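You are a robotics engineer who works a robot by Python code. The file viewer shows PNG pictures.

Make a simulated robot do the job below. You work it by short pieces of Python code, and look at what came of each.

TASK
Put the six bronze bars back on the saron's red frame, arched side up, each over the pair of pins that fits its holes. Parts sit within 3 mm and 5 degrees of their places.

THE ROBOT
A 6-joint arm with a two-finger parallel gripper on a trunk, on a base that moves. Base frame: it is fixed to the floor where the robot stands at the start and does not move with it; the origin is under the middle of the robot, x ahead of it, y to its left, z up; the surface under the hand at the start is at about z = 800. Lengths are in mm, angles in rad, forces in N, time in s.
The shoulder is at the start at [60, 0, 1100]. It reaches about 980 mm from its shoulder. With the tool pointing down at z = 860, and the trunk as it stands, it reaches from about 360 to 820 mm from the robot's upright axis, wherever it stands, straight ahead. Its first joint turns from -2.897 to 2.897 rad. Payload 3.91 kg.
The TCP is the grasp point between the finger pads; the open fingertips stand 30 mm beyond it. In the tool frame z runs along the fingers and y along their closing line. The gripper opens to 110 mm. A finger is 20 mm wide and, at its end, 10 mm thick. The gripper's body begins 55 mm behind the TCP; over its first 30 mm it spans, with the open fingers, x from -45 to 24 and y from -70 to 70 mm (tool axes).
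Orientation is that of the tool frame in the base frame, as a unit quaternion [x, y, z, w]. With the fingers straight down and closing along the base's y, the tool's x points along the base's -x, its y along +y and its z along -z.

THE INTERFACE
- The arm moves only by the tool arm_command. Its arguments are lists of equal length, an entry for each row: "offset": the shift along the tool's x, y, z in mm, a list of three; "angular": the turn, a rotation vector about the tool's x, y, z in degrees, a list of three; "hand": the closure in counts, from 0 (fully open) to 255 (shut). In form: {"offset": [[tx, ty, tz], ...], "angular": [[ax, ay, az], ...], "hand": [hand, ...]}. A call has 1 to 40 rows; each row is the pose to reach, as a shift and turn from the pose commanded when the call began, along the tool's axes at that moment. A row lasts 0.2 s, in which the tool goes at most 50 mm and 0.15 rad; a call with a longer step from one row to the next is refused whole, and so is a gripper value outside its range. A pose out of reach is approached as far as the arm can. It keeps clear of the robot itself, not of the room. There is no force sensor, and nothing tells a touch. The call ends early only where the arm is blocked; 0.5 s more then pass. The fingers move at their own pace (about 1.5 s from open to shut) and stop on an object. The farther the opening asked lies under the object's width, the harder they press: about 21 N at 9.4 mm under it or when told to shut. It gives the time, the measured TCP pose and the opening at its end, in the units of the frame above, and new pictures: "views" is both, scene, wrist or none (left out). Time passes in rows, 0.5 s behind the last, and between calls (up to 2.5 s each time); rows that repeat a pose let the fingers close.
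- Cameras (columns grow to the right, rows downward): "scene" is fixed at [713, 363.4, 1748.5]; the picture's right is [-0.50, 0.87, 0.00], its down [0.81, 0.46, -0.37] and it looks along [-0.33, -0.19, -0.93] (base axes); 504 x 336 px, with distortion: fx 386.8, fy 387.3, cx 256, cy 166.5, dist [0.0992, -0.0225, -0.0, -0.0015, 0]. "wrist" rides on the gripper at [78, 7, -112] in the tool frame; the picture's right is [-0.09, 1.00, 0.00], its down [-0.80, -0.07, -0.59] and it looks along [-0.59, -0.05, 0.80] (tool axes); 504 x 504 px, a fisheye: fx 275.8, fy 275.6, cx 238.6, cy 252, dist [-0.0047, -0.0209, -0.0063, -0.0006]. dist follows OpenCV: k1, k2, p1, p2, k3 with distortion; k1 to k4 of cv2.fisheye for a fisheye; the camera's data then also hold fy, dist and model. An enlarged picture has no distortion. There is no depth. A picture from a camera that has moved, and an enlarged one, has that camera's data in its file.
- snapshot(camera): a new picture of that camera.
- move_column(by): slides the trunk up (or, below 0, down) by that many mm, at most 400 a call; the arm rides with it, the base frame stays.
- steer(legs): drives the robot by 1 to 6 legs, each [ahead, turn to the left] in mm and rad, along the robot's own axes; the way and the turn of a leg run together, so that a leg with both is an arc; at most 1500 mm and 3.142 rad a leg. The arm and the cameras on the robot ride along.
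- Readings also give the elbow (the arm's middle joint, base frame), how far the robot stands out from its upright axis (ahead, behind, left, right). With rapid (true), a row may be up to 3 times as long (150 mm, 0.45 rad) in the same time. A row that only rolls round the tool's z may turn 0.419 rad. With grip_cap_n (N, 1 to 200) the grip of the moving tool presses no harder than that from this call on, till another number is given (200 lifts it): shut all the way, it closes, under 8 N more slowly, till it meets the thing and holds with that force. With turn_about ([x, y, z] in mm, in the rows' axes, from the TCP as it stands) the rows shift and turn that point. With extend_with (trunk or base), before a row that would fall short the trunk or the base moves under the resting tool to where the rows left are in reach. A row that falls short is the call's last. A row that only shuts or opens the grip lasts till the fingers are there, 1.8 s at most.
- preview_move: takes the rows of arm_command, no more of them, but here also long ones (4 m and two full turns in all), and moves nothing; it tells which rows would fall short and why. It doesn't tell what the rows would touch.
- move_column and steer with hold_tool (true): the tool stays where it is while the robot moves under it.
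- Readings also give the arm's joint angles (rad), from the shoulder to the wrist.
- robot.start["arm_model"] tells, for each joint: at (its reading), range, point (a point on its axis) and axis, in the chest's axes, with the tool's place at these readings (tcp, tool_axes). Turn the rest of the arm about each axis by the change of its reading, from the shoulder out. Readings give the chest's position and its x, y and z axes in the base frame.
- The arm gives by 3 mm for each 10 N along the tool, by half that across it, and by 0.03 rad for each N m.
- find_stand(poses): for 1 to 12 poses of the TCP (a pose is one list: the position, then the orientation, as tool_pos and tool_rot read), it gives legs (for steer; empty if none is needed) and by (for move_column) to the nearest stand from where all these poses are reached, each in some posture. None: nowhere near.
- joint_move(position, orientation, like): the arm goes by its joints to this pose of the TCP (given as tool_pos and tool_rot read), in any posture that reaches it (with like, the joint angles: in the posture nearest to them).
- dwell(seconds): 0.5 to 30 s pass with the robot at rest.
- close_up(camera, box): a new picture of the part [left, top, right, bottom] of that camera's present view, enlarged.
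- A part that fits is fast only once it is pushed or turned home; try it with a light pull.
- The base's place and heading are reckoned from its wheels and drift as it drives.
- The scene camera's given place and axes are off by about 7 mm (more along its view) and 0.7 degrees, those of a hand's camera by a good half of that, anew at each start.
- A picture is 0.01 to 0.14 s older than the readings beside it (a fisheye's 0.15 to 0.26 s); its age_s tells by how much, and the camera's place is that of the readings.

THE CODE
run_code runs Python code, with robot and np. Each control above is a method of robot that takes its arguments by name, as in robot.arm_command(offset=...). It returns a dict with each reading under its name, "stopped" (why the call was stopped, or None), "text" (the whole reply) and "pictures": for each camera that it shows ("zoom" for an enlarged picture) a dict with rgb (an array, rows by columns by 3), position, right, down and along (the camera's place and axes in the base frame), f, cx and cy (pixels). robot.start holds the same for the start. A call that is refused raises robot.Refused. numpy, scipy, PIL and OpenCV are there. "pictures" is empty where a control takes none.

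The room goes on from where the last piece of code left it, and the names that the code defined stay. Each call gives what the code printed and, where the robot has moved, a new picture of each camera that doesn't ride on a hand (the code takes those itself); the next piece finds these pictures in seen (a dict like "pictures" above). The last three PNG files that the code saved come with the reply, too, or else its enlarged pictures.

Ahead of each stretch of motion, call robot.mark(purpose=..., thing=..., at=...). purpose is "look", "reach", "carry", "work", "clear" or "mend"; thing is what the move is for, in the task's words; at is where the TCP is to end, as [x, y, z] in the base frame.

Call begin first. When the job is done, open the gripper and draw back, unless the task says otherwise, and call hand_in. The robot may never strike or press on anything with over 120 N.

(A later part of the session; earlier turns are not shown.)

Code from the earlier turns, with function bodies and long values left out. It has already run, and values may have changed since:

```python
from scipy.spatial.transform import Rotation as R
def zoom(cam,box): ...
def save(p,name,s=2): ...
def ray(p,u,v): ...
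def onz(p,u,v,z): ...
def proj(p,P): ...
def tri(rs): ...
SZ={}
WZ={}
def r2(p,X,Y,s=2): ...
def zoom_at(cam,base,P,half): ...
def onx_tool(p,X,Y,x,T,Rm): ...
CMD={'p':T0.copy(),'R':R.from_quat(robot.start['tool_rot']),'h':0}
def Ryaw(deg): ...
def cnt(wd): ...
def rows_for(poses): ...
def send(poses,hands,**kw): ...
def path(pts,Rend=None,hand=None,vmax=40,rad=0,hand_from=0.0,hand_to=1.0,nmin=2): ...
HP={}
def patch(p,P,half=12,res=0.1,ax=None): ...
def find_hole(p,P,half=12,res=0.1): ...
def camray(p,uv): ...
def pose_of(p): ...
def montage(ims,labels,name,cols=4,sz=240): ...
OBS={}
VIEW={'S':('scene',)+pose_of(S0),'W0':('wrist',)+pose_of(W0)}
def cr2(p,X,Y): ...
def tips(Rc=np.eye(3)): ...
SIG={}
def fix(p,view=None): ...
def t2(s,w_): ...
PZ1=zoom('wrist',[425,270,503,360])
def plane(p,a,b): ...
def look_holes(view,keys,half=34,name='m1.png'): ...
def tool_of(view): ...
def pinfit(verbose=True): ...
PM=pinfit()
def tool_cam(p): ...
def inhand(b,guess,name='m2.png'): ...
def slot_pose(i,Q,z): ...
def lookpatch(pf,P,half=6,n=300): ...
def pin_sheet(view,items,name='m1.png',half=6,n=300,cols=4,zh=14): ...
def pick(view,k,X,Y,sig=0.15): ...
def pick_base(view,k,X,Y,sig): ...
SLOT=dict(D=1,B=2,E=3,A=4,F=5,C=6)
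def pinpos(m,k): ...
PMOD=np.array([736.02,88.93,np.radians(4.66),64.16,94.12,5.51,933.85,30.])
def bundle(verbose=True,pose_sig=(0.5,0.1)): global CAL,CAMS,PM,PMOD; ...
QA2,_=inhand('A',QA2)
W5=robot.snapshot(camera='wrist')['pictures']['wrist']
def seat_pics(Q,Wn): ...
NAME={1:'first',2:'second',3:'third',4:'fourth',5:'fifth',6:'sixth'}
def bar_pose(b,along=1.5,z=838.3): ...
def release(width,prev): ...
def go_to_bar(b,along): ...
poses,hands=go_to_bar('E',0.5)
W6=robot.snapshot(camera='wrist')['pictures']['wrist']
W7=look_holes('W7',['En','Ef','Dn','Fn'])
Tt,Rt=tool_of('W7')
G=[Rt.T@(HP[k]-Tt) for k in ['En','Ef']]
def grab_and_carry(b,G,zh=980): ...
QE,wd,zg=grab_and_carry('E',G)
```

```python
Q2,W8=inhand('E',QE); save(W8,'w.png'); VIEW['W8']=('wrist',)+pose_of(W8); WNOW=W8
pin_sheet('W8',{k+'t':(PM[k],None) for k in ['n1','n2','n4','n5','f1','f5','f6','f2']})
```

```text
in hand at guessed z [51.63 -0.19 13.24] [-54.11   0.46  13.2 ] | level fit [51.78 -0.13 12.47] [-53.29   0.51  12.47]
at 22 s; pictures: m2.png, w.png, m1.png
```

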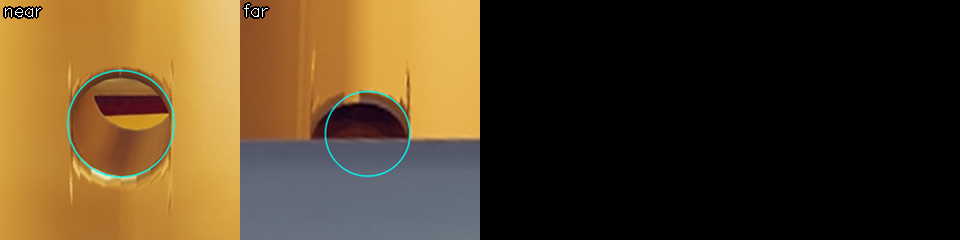

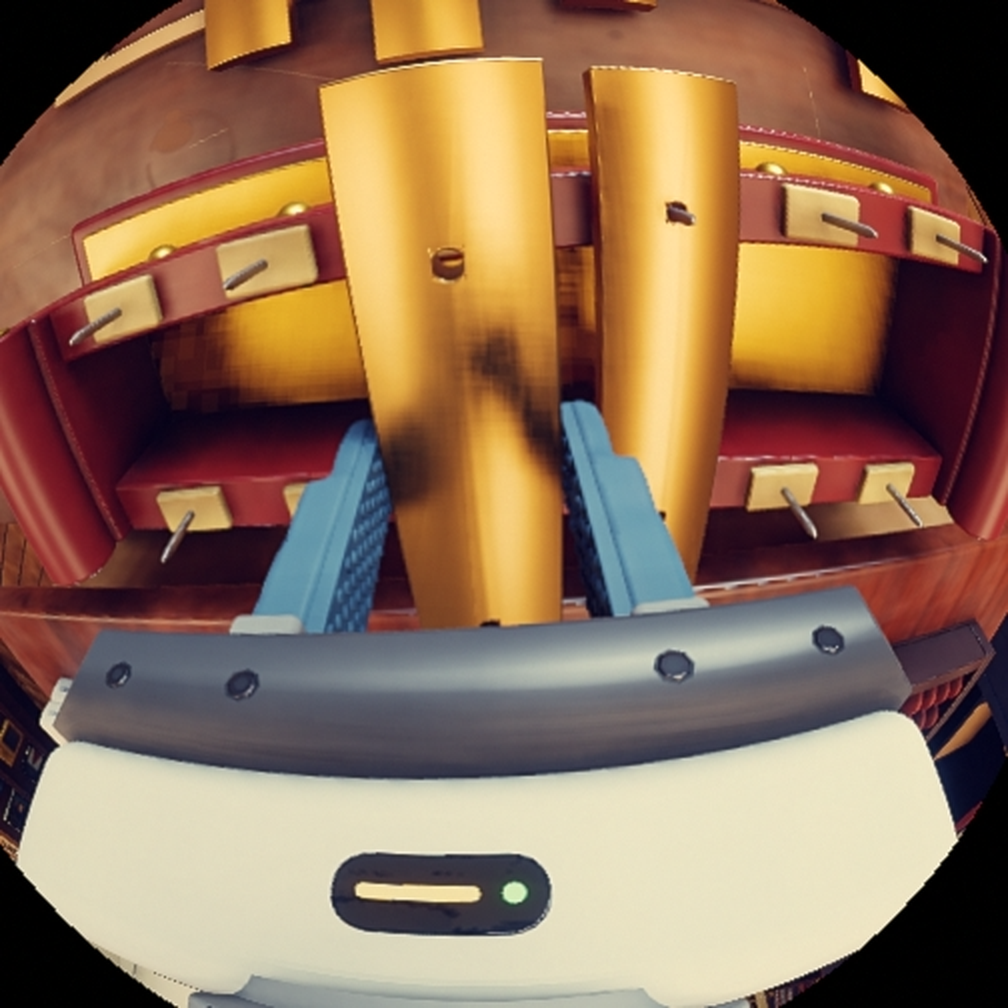

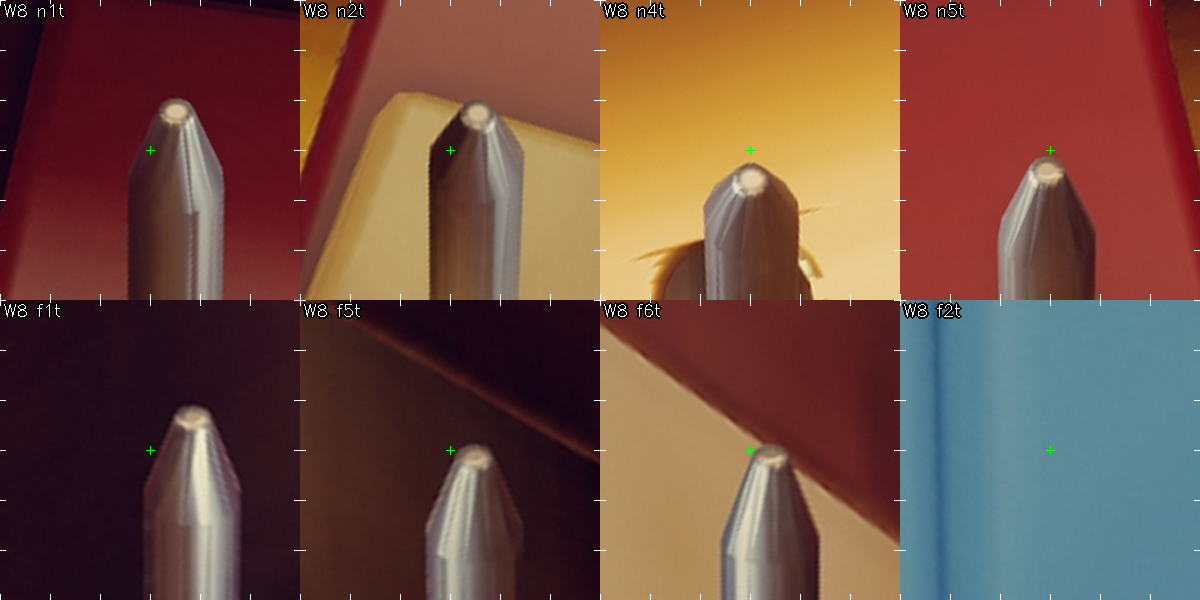

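```python
for k,(X,Y) in dict(n1t=(176,112),n2t=(477,114),n4t=(751,180),n5t=(1047,172),f1t=(193,417),f5t=(474,457),f6t=(770,457)).items(): pick('W8',k,X,Y,0.08)
def offsets(view,b,Q):
    bundle(verbose=False); i=SLOT[b]
    Tt,Rt=tool_of(view); print('true-cmd',Tt-CMD['p'],'rot err',(R.from_matrix(Rt)*CMD['R'].inv()).as_rotvec(degrees=True))
    e=[np.linalg.norm(np.cross(pinpos(PMOD,k)-CAMS[v][0],CAMS[v][1]@d)) for (v,k),d in OBS.items() if v==view]; print('res',np.array(e))
    D=[]
    for q,k in zip(Q,['n%d'%i,'f%d'%i]): D.append(PM[k]-Tt-Rt@q); print(k,'hole',Tt+Rt@q,'pin',PM[k],'diff',D[-1])
    return np.array(D)
QE=[np.array([51.7,-0.13,13.0]),np.array([-53.4,0.0,13.0])]
D=offsets('W8','E',QE)
```

```text
true-cmd [ 0.34  0.18 -1.44] rot err [0.07 0.02 0.02]
res [0.03 0.02 0.01 0.04 0.06 0.06 0.01]
n3 hole [672.56 212.5  965.57] pin [671.71 211.55 934.46] diff [ -0.86  -0.95 -31.11]
f3 hole [777.33 220.88 965.55] pin [776.31 219.85 934.46] diff [ -1.02  -1.03 -31.09]
at 22 s; pictures: none, as the robot has not moved
```

```python
def lower(b,D,zend,dy=0.0):
    p=CMD['p']+np.r_[D.mean(0)[:2],0]+[0,dy,0]
    robot.mark(purpose='carry',thing=f'bronze bar for the {NAME[SLOT[b]]} pair of pins',at=[p[0],p[1],zend])
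    return send(*path([[p[0],p[1],CMD['p'][2]-8],[p[0],p[1],zend]],None,255,vmax=9,rad=4))
r=lower('E',D,zg+93)
```

```text
t 25.3 stopped None pos [723.5, 214.8, 933.1] err [ 0.7 -0.7  1.8] rot err deg [0.0, 0.0, 0.1] width 44.0
at 25 s; pictures: scene
```

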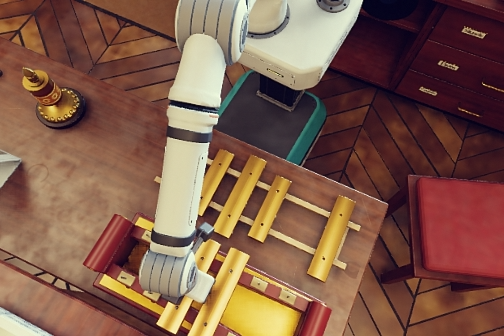

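```python
W9=robot.snapshot(camera='wrist')['pictures']['wrist']; save(W9,'w.png',1.5); seat_pics(QE,W9)
WNOW=W9; VIEW['W9']=('wrist',)+pose_of(W9)
pin_sheet('W9',{k+'t':(PM[k],None) for k in ['n2','n3','n4','n5','f6']},cols=5)
```

```text
at 25 s; pictures: w.png, m2.png, m1.png
```

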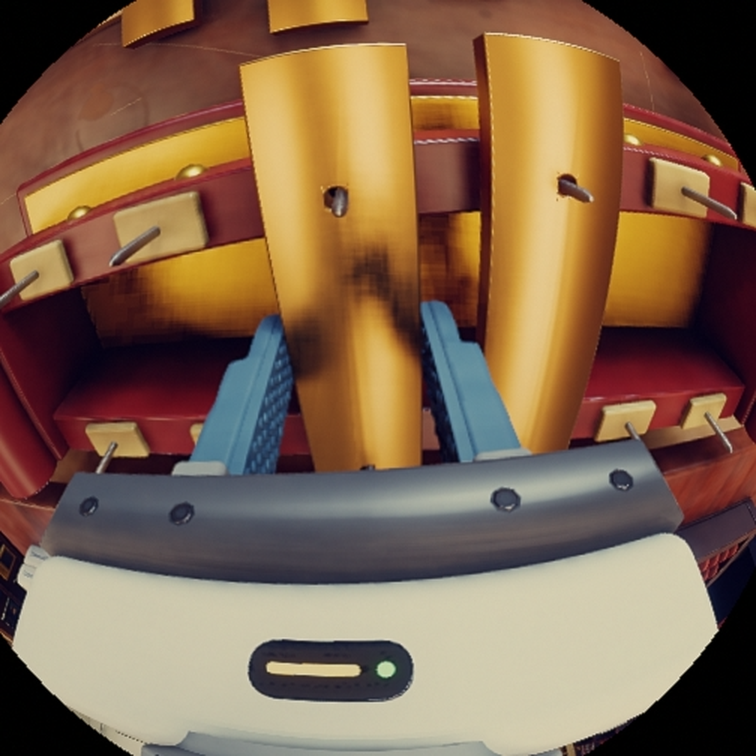

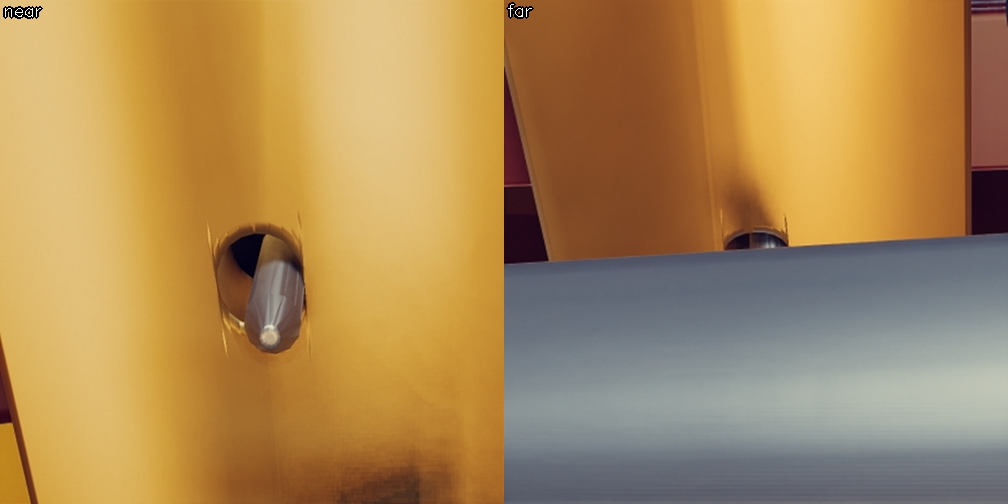

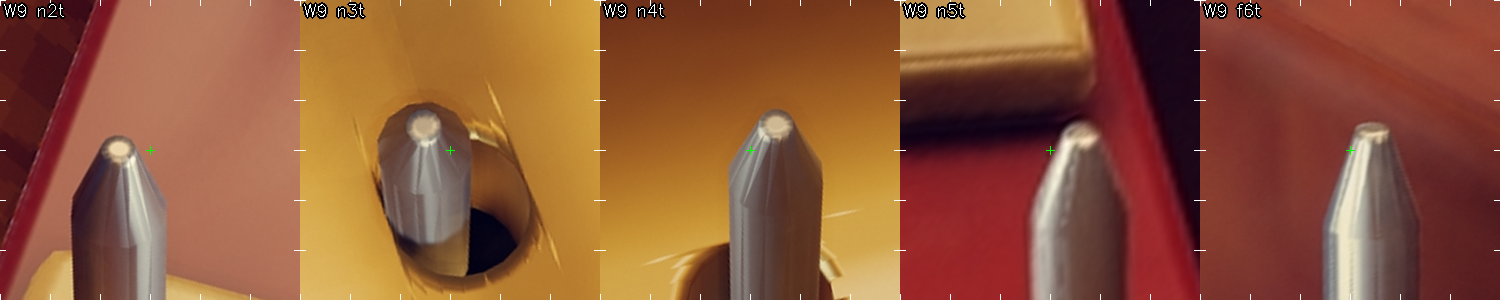

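```python
for k,(X,Y) in dict(n2t=(119,149),n3t=(424,126),n4t=(776,124),n5t=(1080,132),f6t=(1372,130)).items(): pick('W9',k,X,Y,0.08)
D=offsets('W9','E',QE); print('pads',PMOD[6]-PMOD[7],'tops',{b:round(HP[b+'n'][2],1) for b in SLOT})
```

```text
true-cmd [ 0.04 -1.01  0.  ] rot err [ 0.04 -0.1  -0.01]
res [0.02 0.04 0.04 0.04 0.02]
n3 hole [671.35 210.34 918.21] pin [671.91 211.66 934.48] diff [ 0.56  1.32 16.27]
f3 hole [776.12 218.67 918.39] pin [776.56 219.99 934.48] diff [ 0.44  1.31 16.08]
pads 903.603720739605 tops {'D': np.float64(826.7), 'B': np.float64(826.1), 'E': np.float64(825.1), 'A': np.float64(824.7), 'F': np.float64(823.2), 'C': np.float64(822.8)}
at 25 s; pictures: none, as the robot has not moved
```

```python
r=release(wd,'E')
W10=robot.snapshot(camera='wrist')['pictures']['wrist']; seat_pics(QE,W10)
poses,hands=go_to_bar('B',1.0)
r=send(poses,hands)
```

```text
t 26.0 stopped None pos [723.0, 214.3, 933.0] err [ 0.2 -1.2  1.7] rot err deg [0.0, 0.0, 0.1] width 51.7
t 29.3 stopped None pos [492.7, 109.7, 839.3] err [-2.   0.9  1. ] rot err deg [-0.0, 0.11, 0.0] width 68.0
at 29 s; pictures: scene, m2.png
```

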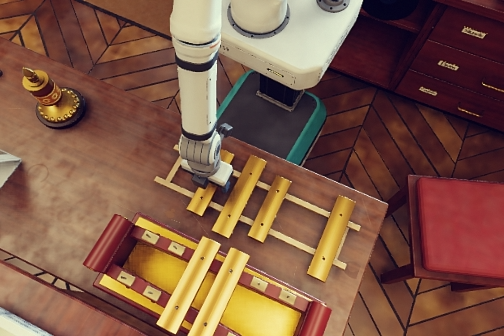

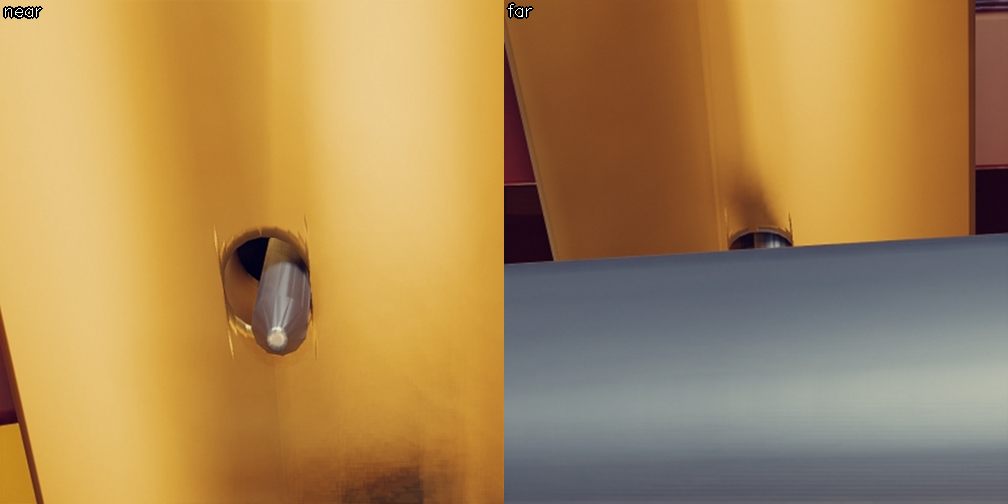

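```python
def at_bar(view,b,others):
    Wn=look_holes(view,[b+'n',b+'f']+others); save(Wn,'w.png',1.5)
    SIG[view,b+'f']=0.4
    bundle(verbose=False)
    Tt,Rt=tool_of(view); print('true-cmd',Tt-CMD['p'],'rot err',(R.from_matrix(Rt)*CMD['R'].inv()).as_rotvec(degrees=True))
    G=[Rt.T@(HP[k]-Tt) for k in [b+'n',b+'f']]; print(G); return G
SIG['W7','Ef']=0.4
G=at_bar('W11','B',['Cn'])
```

```text
Bn [1.81 0.78 0.  ] 3.35
Bf [0.32 1.11 0.  ] 3.11
Cn [1.54 0.07 0.  ] 3.52
true-cmd [-2.1  -0.16 -0.61] rot err [ 0.07  0.04 -0.09]
[array([48.74, -0.41, 11.68]), array([-50.66,  -0.32,  11.63])]
at 29 s; pictures: m1.png, w.png
```

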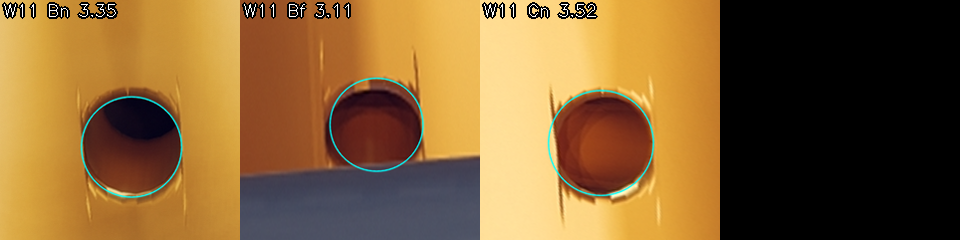

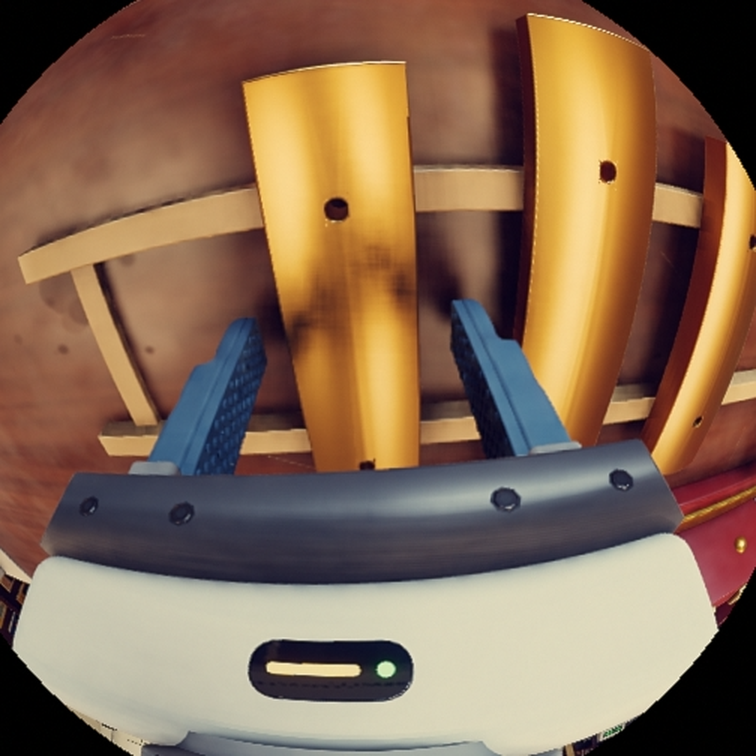

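```python
QB,wd,zg=grab_and_carry('B',G)
```

```text
t 30.6 stopped None pos [492.8, 109.6, 839.2] err [-1.9  0.8  0.9] rot err deg [-0.0, 0.11, 0.0] width 42.7
in hand at guessed z [48.92 -0.2  11.68] [-51.41   0.01  11.63] | level fit [49.15 -0.12 10.6 ] [-50.25   0.09  10.6 ]
t 34.6 stopped None pos [728.7, 151.4, 981.5] err [-0.4 -1.   1.5] rot err deg [-0.0, 0.11, 0.14] width 42.7
at 35 s; pictures: scene, m3.png
```

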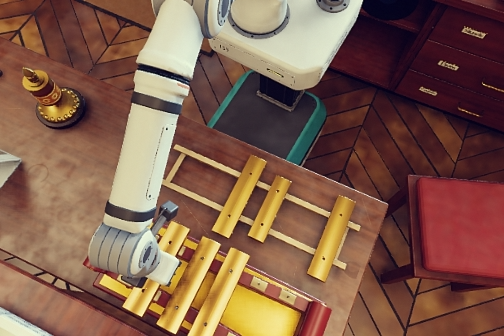

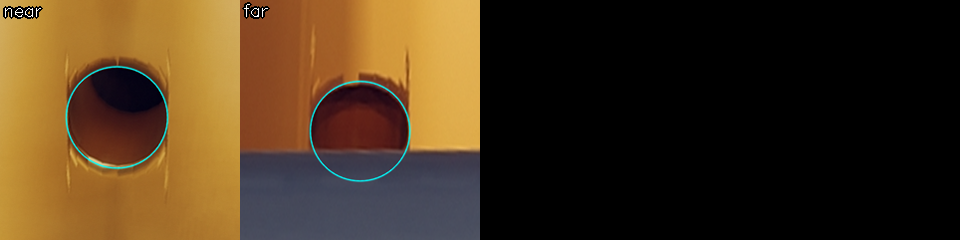

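```python
print(QB)
Q2,W12=inhand('B',QB); save(W12,'w.png',1.5); VIEW['W12']=('wrist',)+pose_of(W12); WNOW=W12
pin_sheet('W12',{k+'t':(PM[k],None) for k in ['n1','n3','n4','f4','f5','f6']},cols=3)
```

```text
[array([49.15, -0.12, 11.68]), array([-50.25,   0.08,  11.63])]
in hand at guessed z [48.88 -0.15 11.68] [-51.5   -0.04  11.63] | level fit [49.12 -0.07 10.54] [-50.28   0.04  10.54]
at 35 s; pictures: m2.png, w.png, m1.png
```

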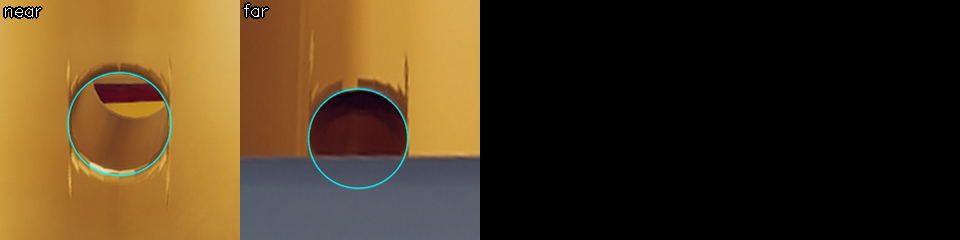

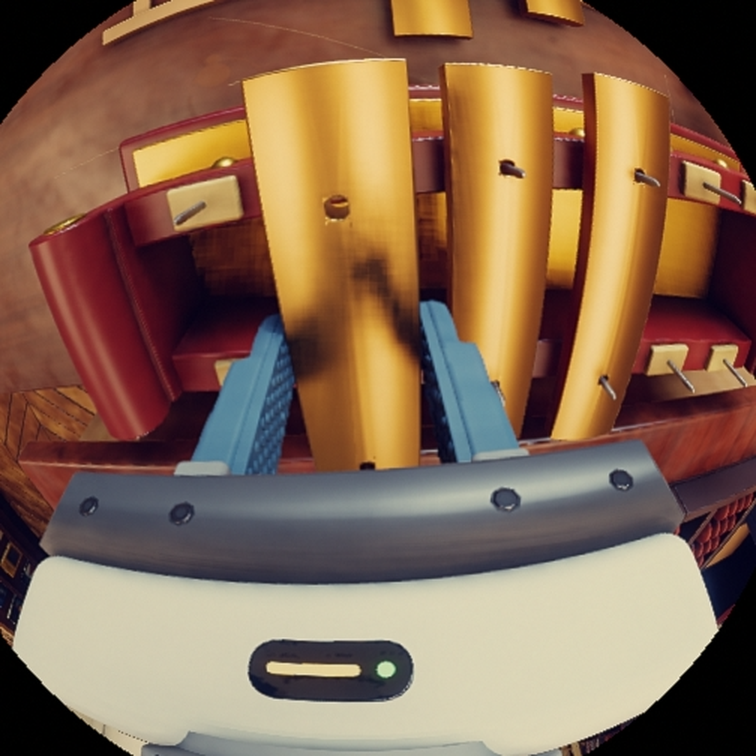

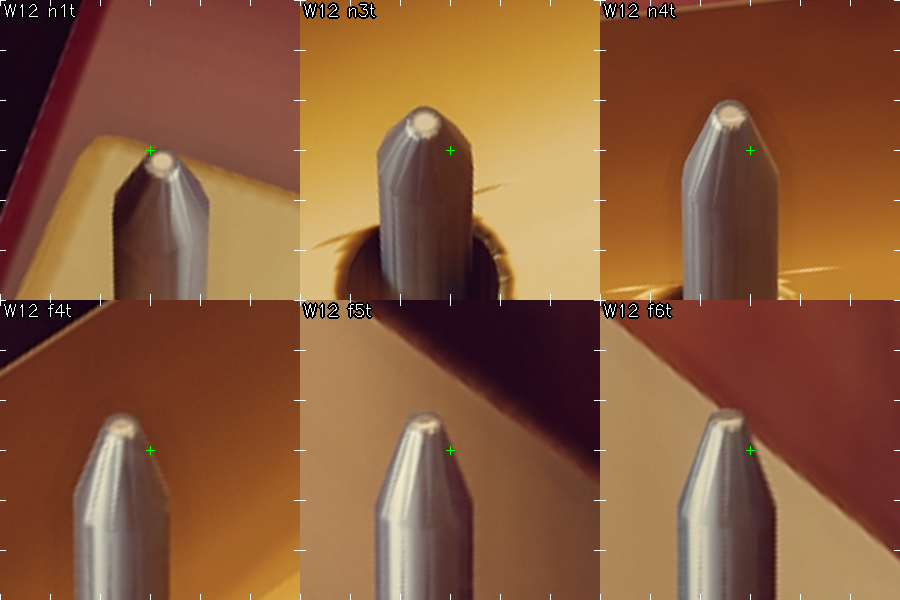

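```python
for k,(X,Y) in dict(n1t=(162,162),n3t=(425,123),n4t=(730,116),f4t=(122,426),f5t=(424,424),f6t=(727,420)).items(): pick('W12',k,X,Y,0.08)
QB=[np.array([49.0,-0.12,11.0]),np.array([-50.4,0.0,11.0])]
D=offsets('W12','B',QB)
EZ=zoom('wrist',[10,120,170,300]); save(EZ,'t1.png')
```

```text
true-cmd [-0.37 -0.8  -0.93] rot err [0.07 0.09 0.05]
res [0.05 0.05 0.02 0.06 0.06 0.02]
n2 hole [679.88 147.61 968.14] pin [679.66 148.24 934.8 ] diff [ -0.21   0.62 -33.34]
f2 hole [778.96 155.51 968.01] pin [778.73 156.16 934.8 ] diff [ -0.23   0.65 -33.2 ]
at 35 s; pictures: t1.png
```

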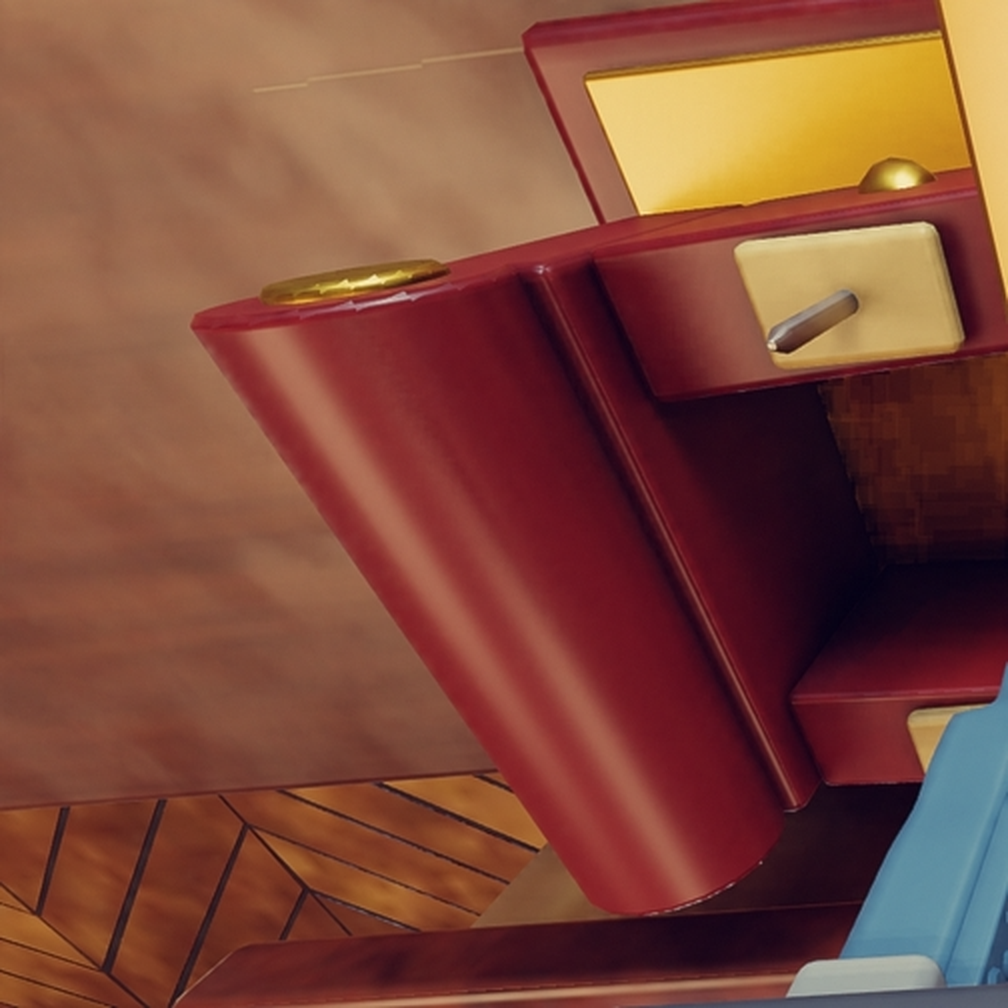

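```python
r=lower('B',D,zg+93,dy=-0.35)
ex_=np.array([np.cos(PMOD[2]),np.sin(PMOD[2]),0]); ey_=np.array([-ex_[1],ex_[0],0]); c1=(PM['n1']+PM['f1'])/2
def in_frame(P,c): return np.array([(P-c)@ex_,(P-c)@ey_,P[2]])
EZf=fix(EZ,'W12')
print('rail end',in_frame(tri([r2(EZf,594,260),r2(fix(SZ['d']),321,40)])[0],c1),'far rail end',in_frame(tri([r2(EZf,822,783),r2(fix(SZ['d']),113,393)])[0],c1))
print('board top corner',in_frame(tri([r2(EZf,542,268),r2(fix(SZ['d']),302,29)])[0],c1))
# scroll: axis from the end boss, radius from the outline
print('boss',in_frame(tri([r2(EZf,355,277),r2(fix(WZ['c'],'W0'),54,489)])[0],c1))
B0=tri([r2(EZf,355,277),r2(fix(WZ['c'],'W0'),54,489)])[0]
o,d=r2(EZf,400,630); n=np.cross(d,ex_); print('scroll radius',abs((B0-o)@n)/np.linalg.norm(n))
c6=(PM['n6']+PM['f6'])/2
print('other boss',in_frame(tri([r2(fix(PZ1,'W1'),910,281),r2(fix(SZ['f']),815,402)])[0],c6),'rail end',in_frame(tri([r2(fix(PZ1,'W1'),699,233),r2(fix(SZ['f']),707,374)])[0],c6))
```

```text
t 36.7 stopped None pos [727.4, 152.3, 933.1] err [-1.5 -0.3  1.8] rot err deg [-0.0, 0.11, 0.14] width 42.7
rail end [-56.64 -44.07 896.77] far rail end [ 56.38 -44.12 897.88]
board top corner [-56.76 -48.37 904.08]
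boss [-59.08 -67.3  919.37]
scroll radius 20.35041946384406
other boss [-77.5   67.41 919.18] rail end [-74.74  43.74 897.23]
at 37 s; pictures: scene
```

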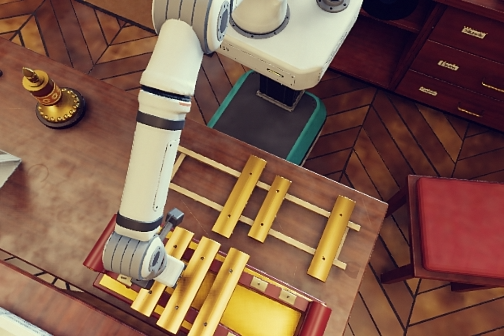

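```python
W13=robot.snapshot(camera='wrist')['pictures']['wrist']; save(W13,'w.png',1.5); seat_pics(QB,W13)
WNOW=W13; VIEW['W13']=('wrist',)+pose_of(W13)
pin_sheet('W13',{k+'t':(PM[k],None) for k in ['n1','n2','n3','n4','f5']},cols=5)
```

```text
at 37 s; pictures: w.png, m2.png, m1.png
```

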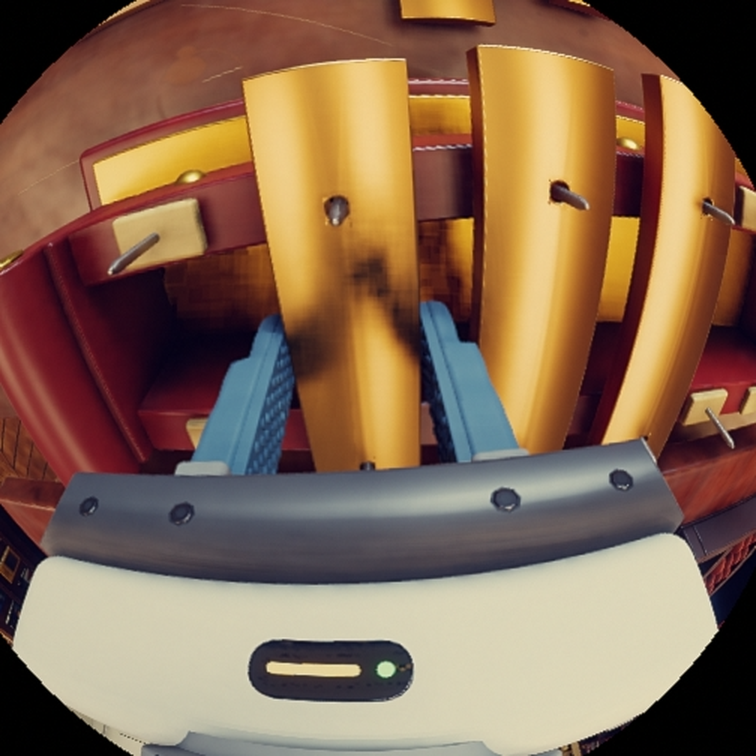

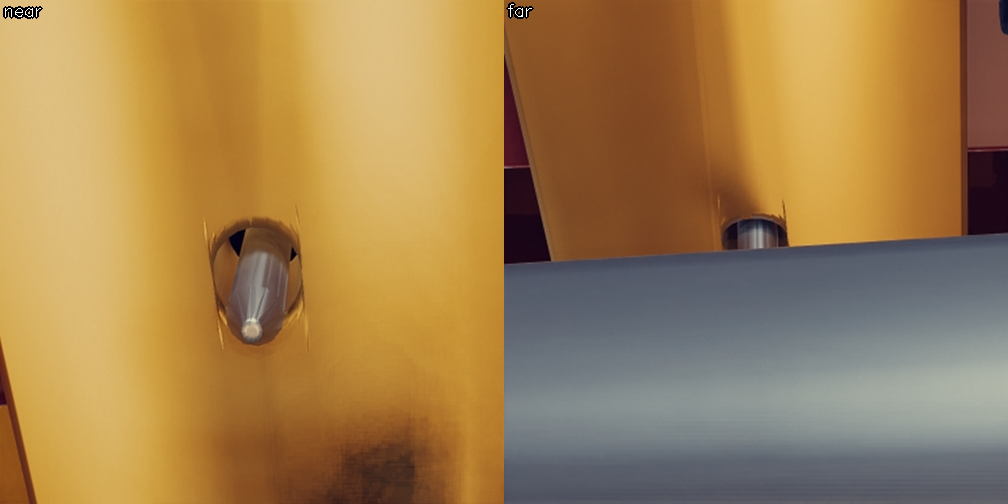

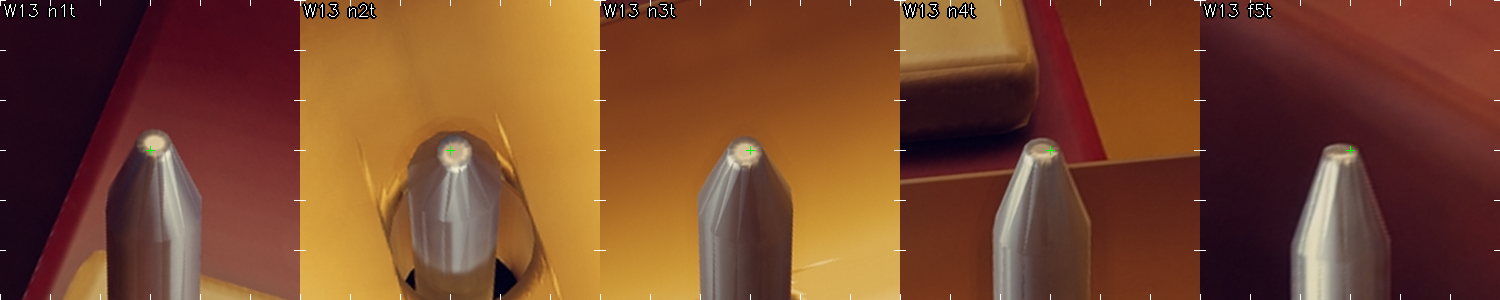

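```python
for k,(X,Y) in dict(n1t=(154,143),n2t=(455,153),n3t=(745,152),n4t=(1041,149),f5t=(1340,152)).items(): pick('W13',k,X,Y,0.08)
D=offsets('W13','B',QB)
assert D[:,2].min()>12.5
r=release(wd,'B')
W14=robot.snapshot(camera='wrist')['pictures']['wrist']; seat_pics(QB,W14)
poses,hands=go_to_bar('D',1.0)
r=send(poses,hands)
```

```text
true-cmd [-0.53 -0.73  0.16] rot err [0.07 0.07 0.03]
res [0.02 0.03 0.03 0.02 0.02]
n2 hole [679.5  147.98 920.51] pin [679.63 148.22 934.85] diff [ 0.13  0.25 14.34]
f2 hole [778.59 155.85 920.4 ] pin [778.69 156.15 934.85] diff [ 0.1   0.3  14.45]
t 38.3 stopped None pos [728.0, 152.4, 931.3] err [-0.9 -0.2  0. ] rot err deg [-0.0, 0.11, 0.14] width 50.8
t 41.9 stopped None pos [481.9, 273.0, 838.9] err [0.2 0.5 0.6] rot err deg [-0.01, 0.23, -0.05] width 68.0
at 42 s; pictures: scene, m2.png
```

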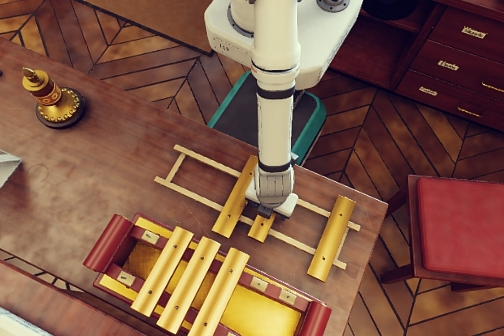

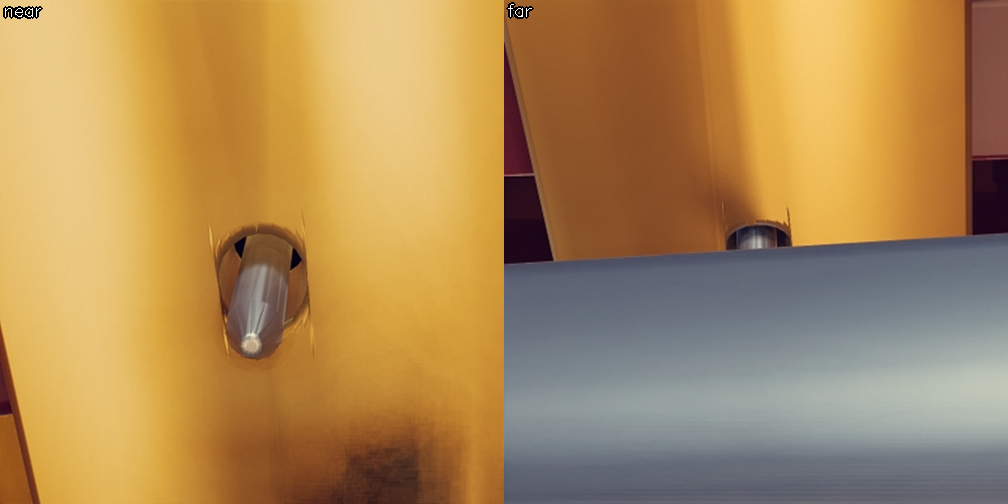

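```python
G=at_bar('W15','D',['Cn'])
```

```text
Dn [-0.   -0.62  0.  ] 3.35
Df [-0.86 -0.7   0.  ] 3.36
Cn [-0.32  0.49  0.  ] 3.59
true-cmd [-0.61 -0.49 -0.66] rot err [ 0.07  0.08 -0.13]
[array([47.72, -0.25, 10.88]), array([-46.17,  -0.05,  10.65])]
at 42 s; pictures: m1.png, w.png
```

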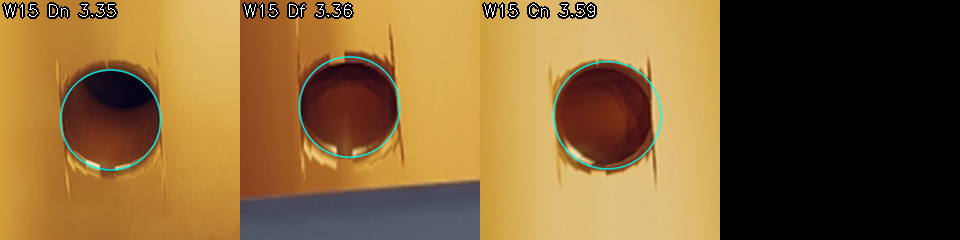

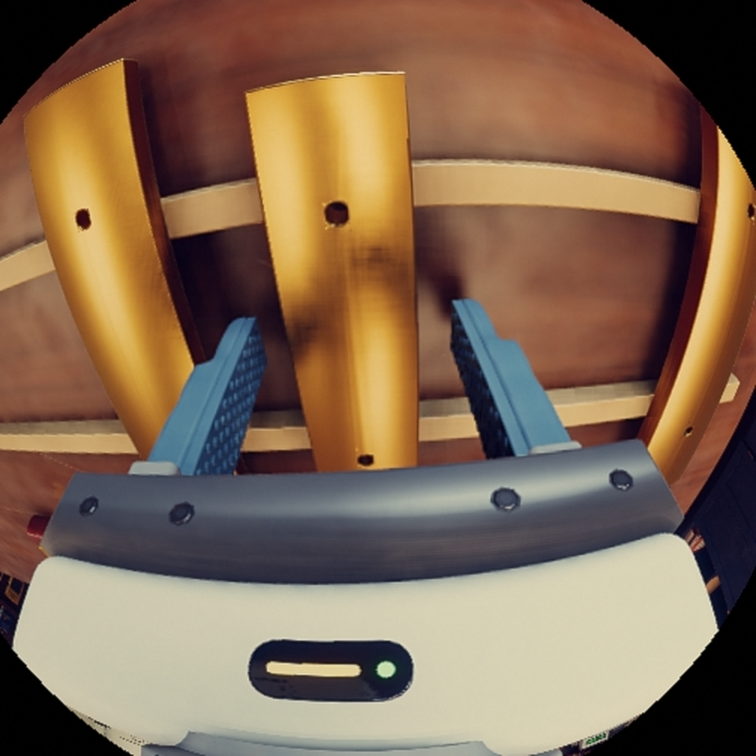

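```python
QD,wd,zg=grab_and_carry('D',G)
```

```text
t 43.3 stopped None pos [481.8, 272.9, 838.6] err [0.1 0.4 0.3] rot err deg [-0.01, 0.23, -0.05] width 41.9
in hand at guessed z [47.46 -0.23 10.88] [-47.42  -0.03  10.65] | level fit [47.79 -0.13  9.45] [-46.1    0.05   9.45]
t 47.7 stopped None pos [736.8, 88.4, 980.5] err [ 1.4 -0.4  0.5] rot err deg [-0.01, 0.23, 0.12] width 41.9
at 48 s; pictures: scene, m3.png
```

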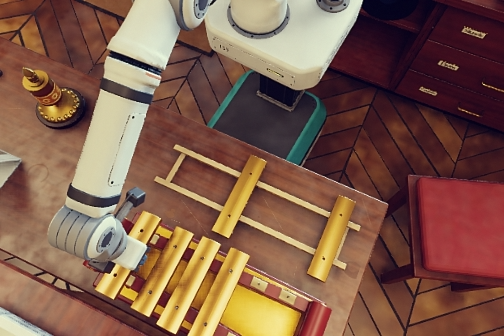

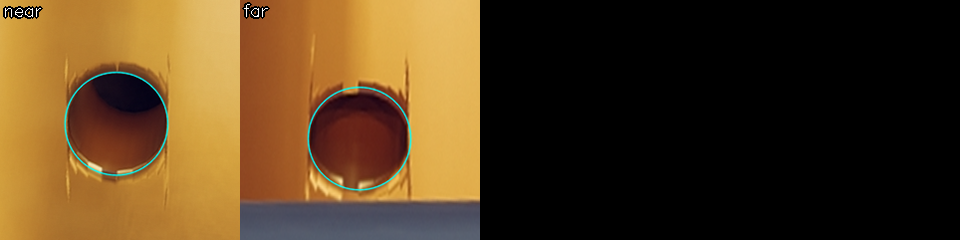

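```python
print(QD)
Q2,W16=inhand('D',QD); save(W16,'w.png',1.5); VIEW['W16']=('wrist',)+pose_of(W16); WNOW=W16
pin_sheet('W16',{k+'t':(PM[k],None) for k in ['n2','n3','n4','f3','f4','f5']},cols=3)
```

```text
[array([47.79, -0.13, 10.88]), array([-46.1 ,   0.07,  10.65])]
in hand at guessed z [47.81 -0.13 10.88] [-47.58  -0.08  10.65] | level fit [48.27  0.02  8.87] [-45.62   0.05   8.87]
at 48 s; pictures: m2.png, w.png, m1.png
```

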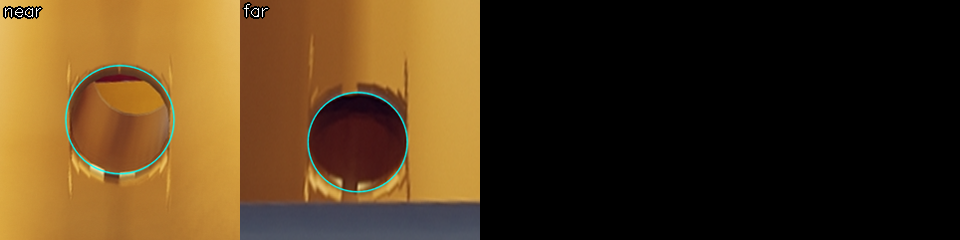

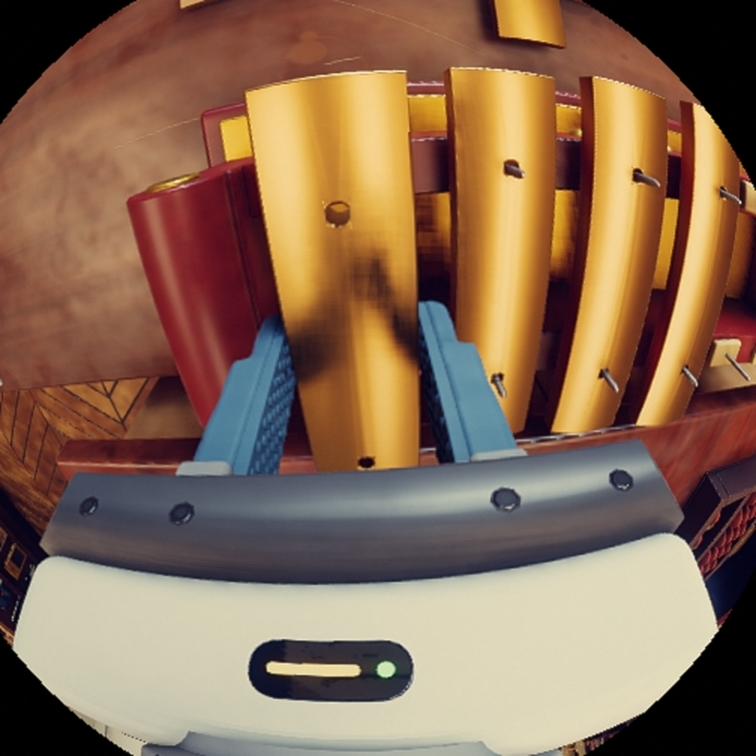

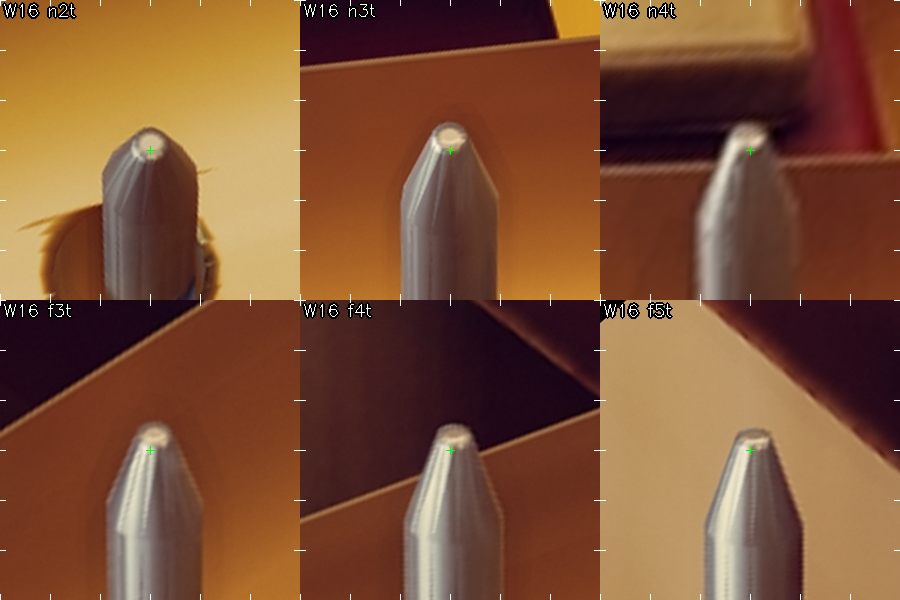

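```python
for k,(X,Y) in dict(n2t=(150,144),n3t=(450,136),n4t=(748,134),f3t=(154,435),f4t=(454,435),f5t=(754,439)).items(): pick('W16',k,X,Y,0.08)
QD=[np.array([47.8,-0.1,9.6]),np.array([-46.1,0.0,9.6])]
D=offsets('W16','D',QD)
```

```text
true-cmd [ 1.2  -0.41 -1.28] rot err [-0.04  0.22  0.05]
res [0.01 0.04 0.09 0.04 0.05 0.08]
n1 hole [688.97  84.5  969.31] pin [687.53  84.59 934.86] diff [ -1.43   0.09 -34.44]
f1 hole [782.57  91.98 968.95] pin [781.12  92.1  934.86] diff [ -1.45   0.11 -34.08]
at 48 s; pictures: none, as the robot has not moved
```

```python
r=lower('D',D+[0.25,0,0],zg+93,dy=0.3)
```

```text
t 49.9 stopped None pos [734.1, 88.1, 932.4] err [-0.2 -1.1  1.1] rot err deg [-0.01, 0.23, 0.12] width 41.9
at 50 s; pictures: scene
```

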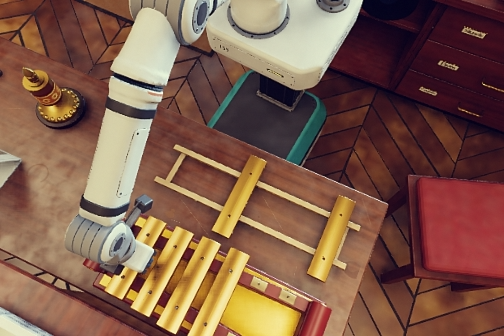

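```python
W17=robot.snapshot(camera='wrist')['pictures']['wrist']; save(W17,'w.png',1.5); seat_pics(QD,W17)
WNOW=W17; VIEW['W17']=('wrist',)+pose_of(W17)
pin_sheet('W17',{k+'t':(PM[k],None) for k in ['n1','n2','n3','f4']},cols=4)
```

```text
at 50 s; pictures: w.png, m2.png, m1.png
```

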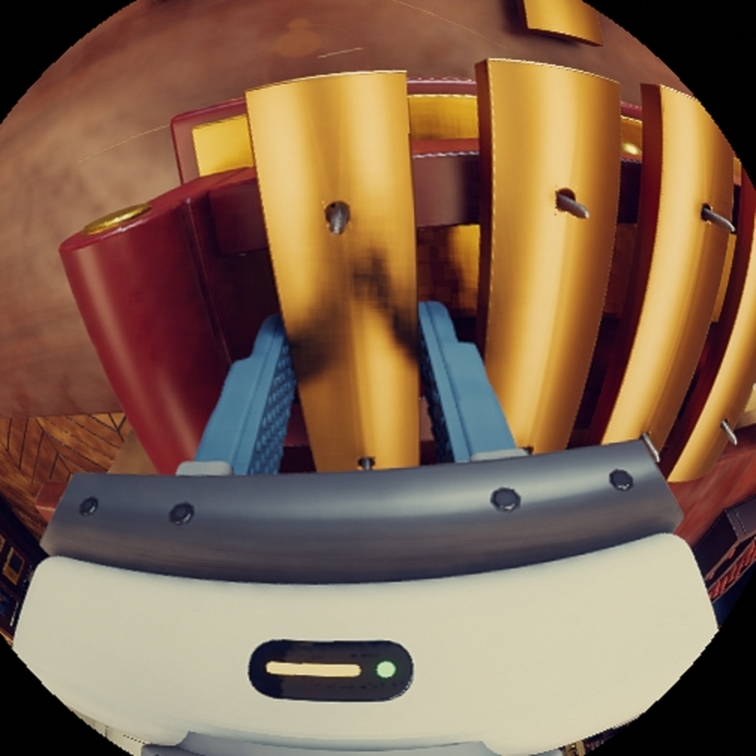

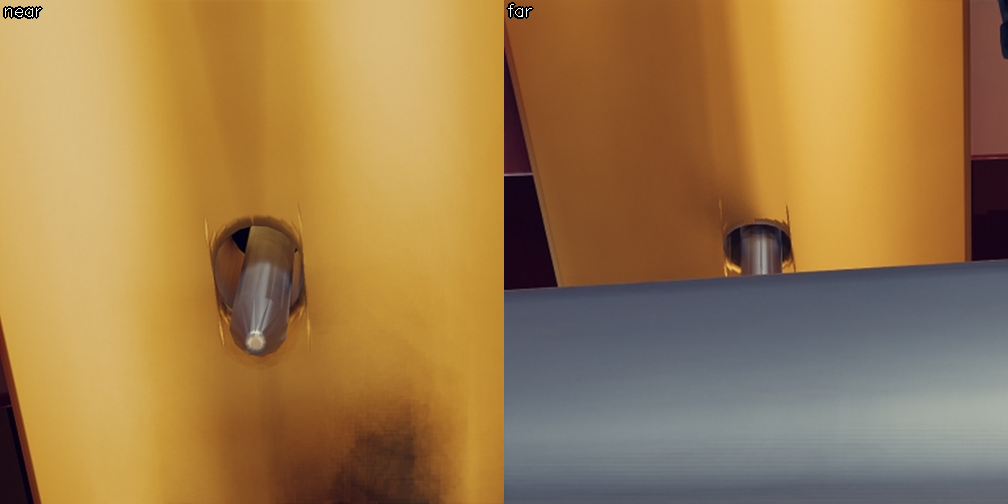

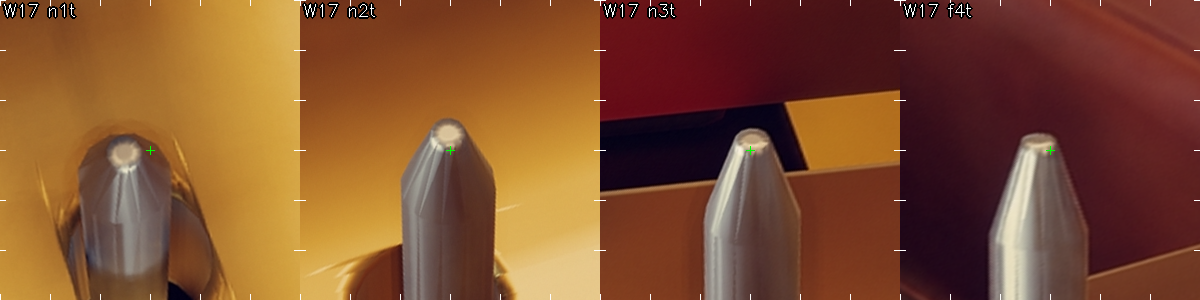

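```python
for k,(X,Y) in dict(n1t=(124,153),n2t=(448,133),n3t=(752,139),f4t=(1038,142)).items(): pick('W17',k,X,Y,0.08)
D=offsets('W17','D',QD)
assert D[:,2].min()>12
r=release(wd,'D')
W18=robot.snapshot(camera='wrist')['pictures']['wrist']; seat_pics(QD,W18)
poses,hands=go_to_bar('C',2.0)
r=send(poses,hands)
```

```text
true-cmd [-0.19 -0.91 -0.31] rot err [0.1  0.14 0.05]
res [0.04 0.04 0.02 0.03]
n1 hole [686.4   84.41 921.5 ] pin [687.55  84.71 934.89] diff [ 1.14  0.3  13.39]
f1 hole [780.    91.91 921.29] pin [781.11  92.25 934.89] diff [ 1.11  0.34 13.6 ]
t 51.6 stopped None pos [733.2, 88.4, 931.6] err [-1.1 -0.8  0.3] rot err deg [-0.01, 0.23, 0.12] width 50.0
t 55.2 stopped None pos [488.6, 191.3, 838.8] err [-0.7  0.5  0.5] rot err deg [-0.0, 0.11, -0.06] width 68.0
at 55 s; pictures: scene, m2.png
```

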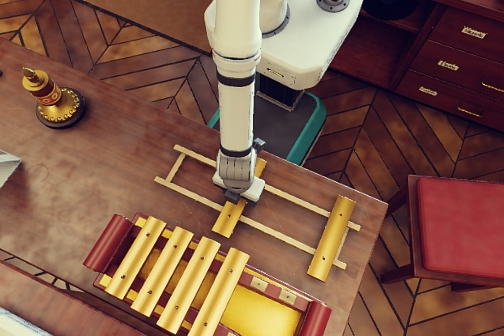

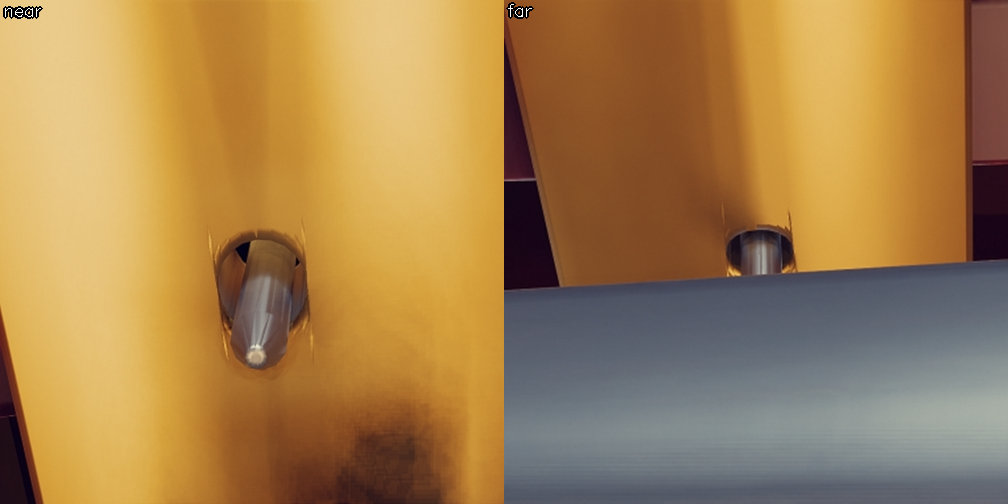

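```python
def at_bar_near(view,b):
    Wn=look_holes(view,[b+'n']); save(Wn,'w.png',1.5)
    bundle(verbose=False)
    Tt,Rt=tool_of(view); print('true-cmd',Tt-CMD['p'],'rot err',(R.from_matrix(Rt)*CMD['R'].inv()).as_rotvec(degrees=True))
    G=[Rt.T@(HP[k]-Tt) for k in [b+'n',b+'f']]; print(G); return G,Wn
G,W19=at_bar_near('W19','C')
```

```text
Cn [1.57 0.3  0.  ] 3.33
true-cmd [-1.2   0.77 -0.8 ] rot err [ 0.06  0.   -0.06]
[array([61.88, -1.32, 14.6 ]), array([-59.55,  -1.32,  14.45])]
at 55 s; pictures: m1.png, w.png
```

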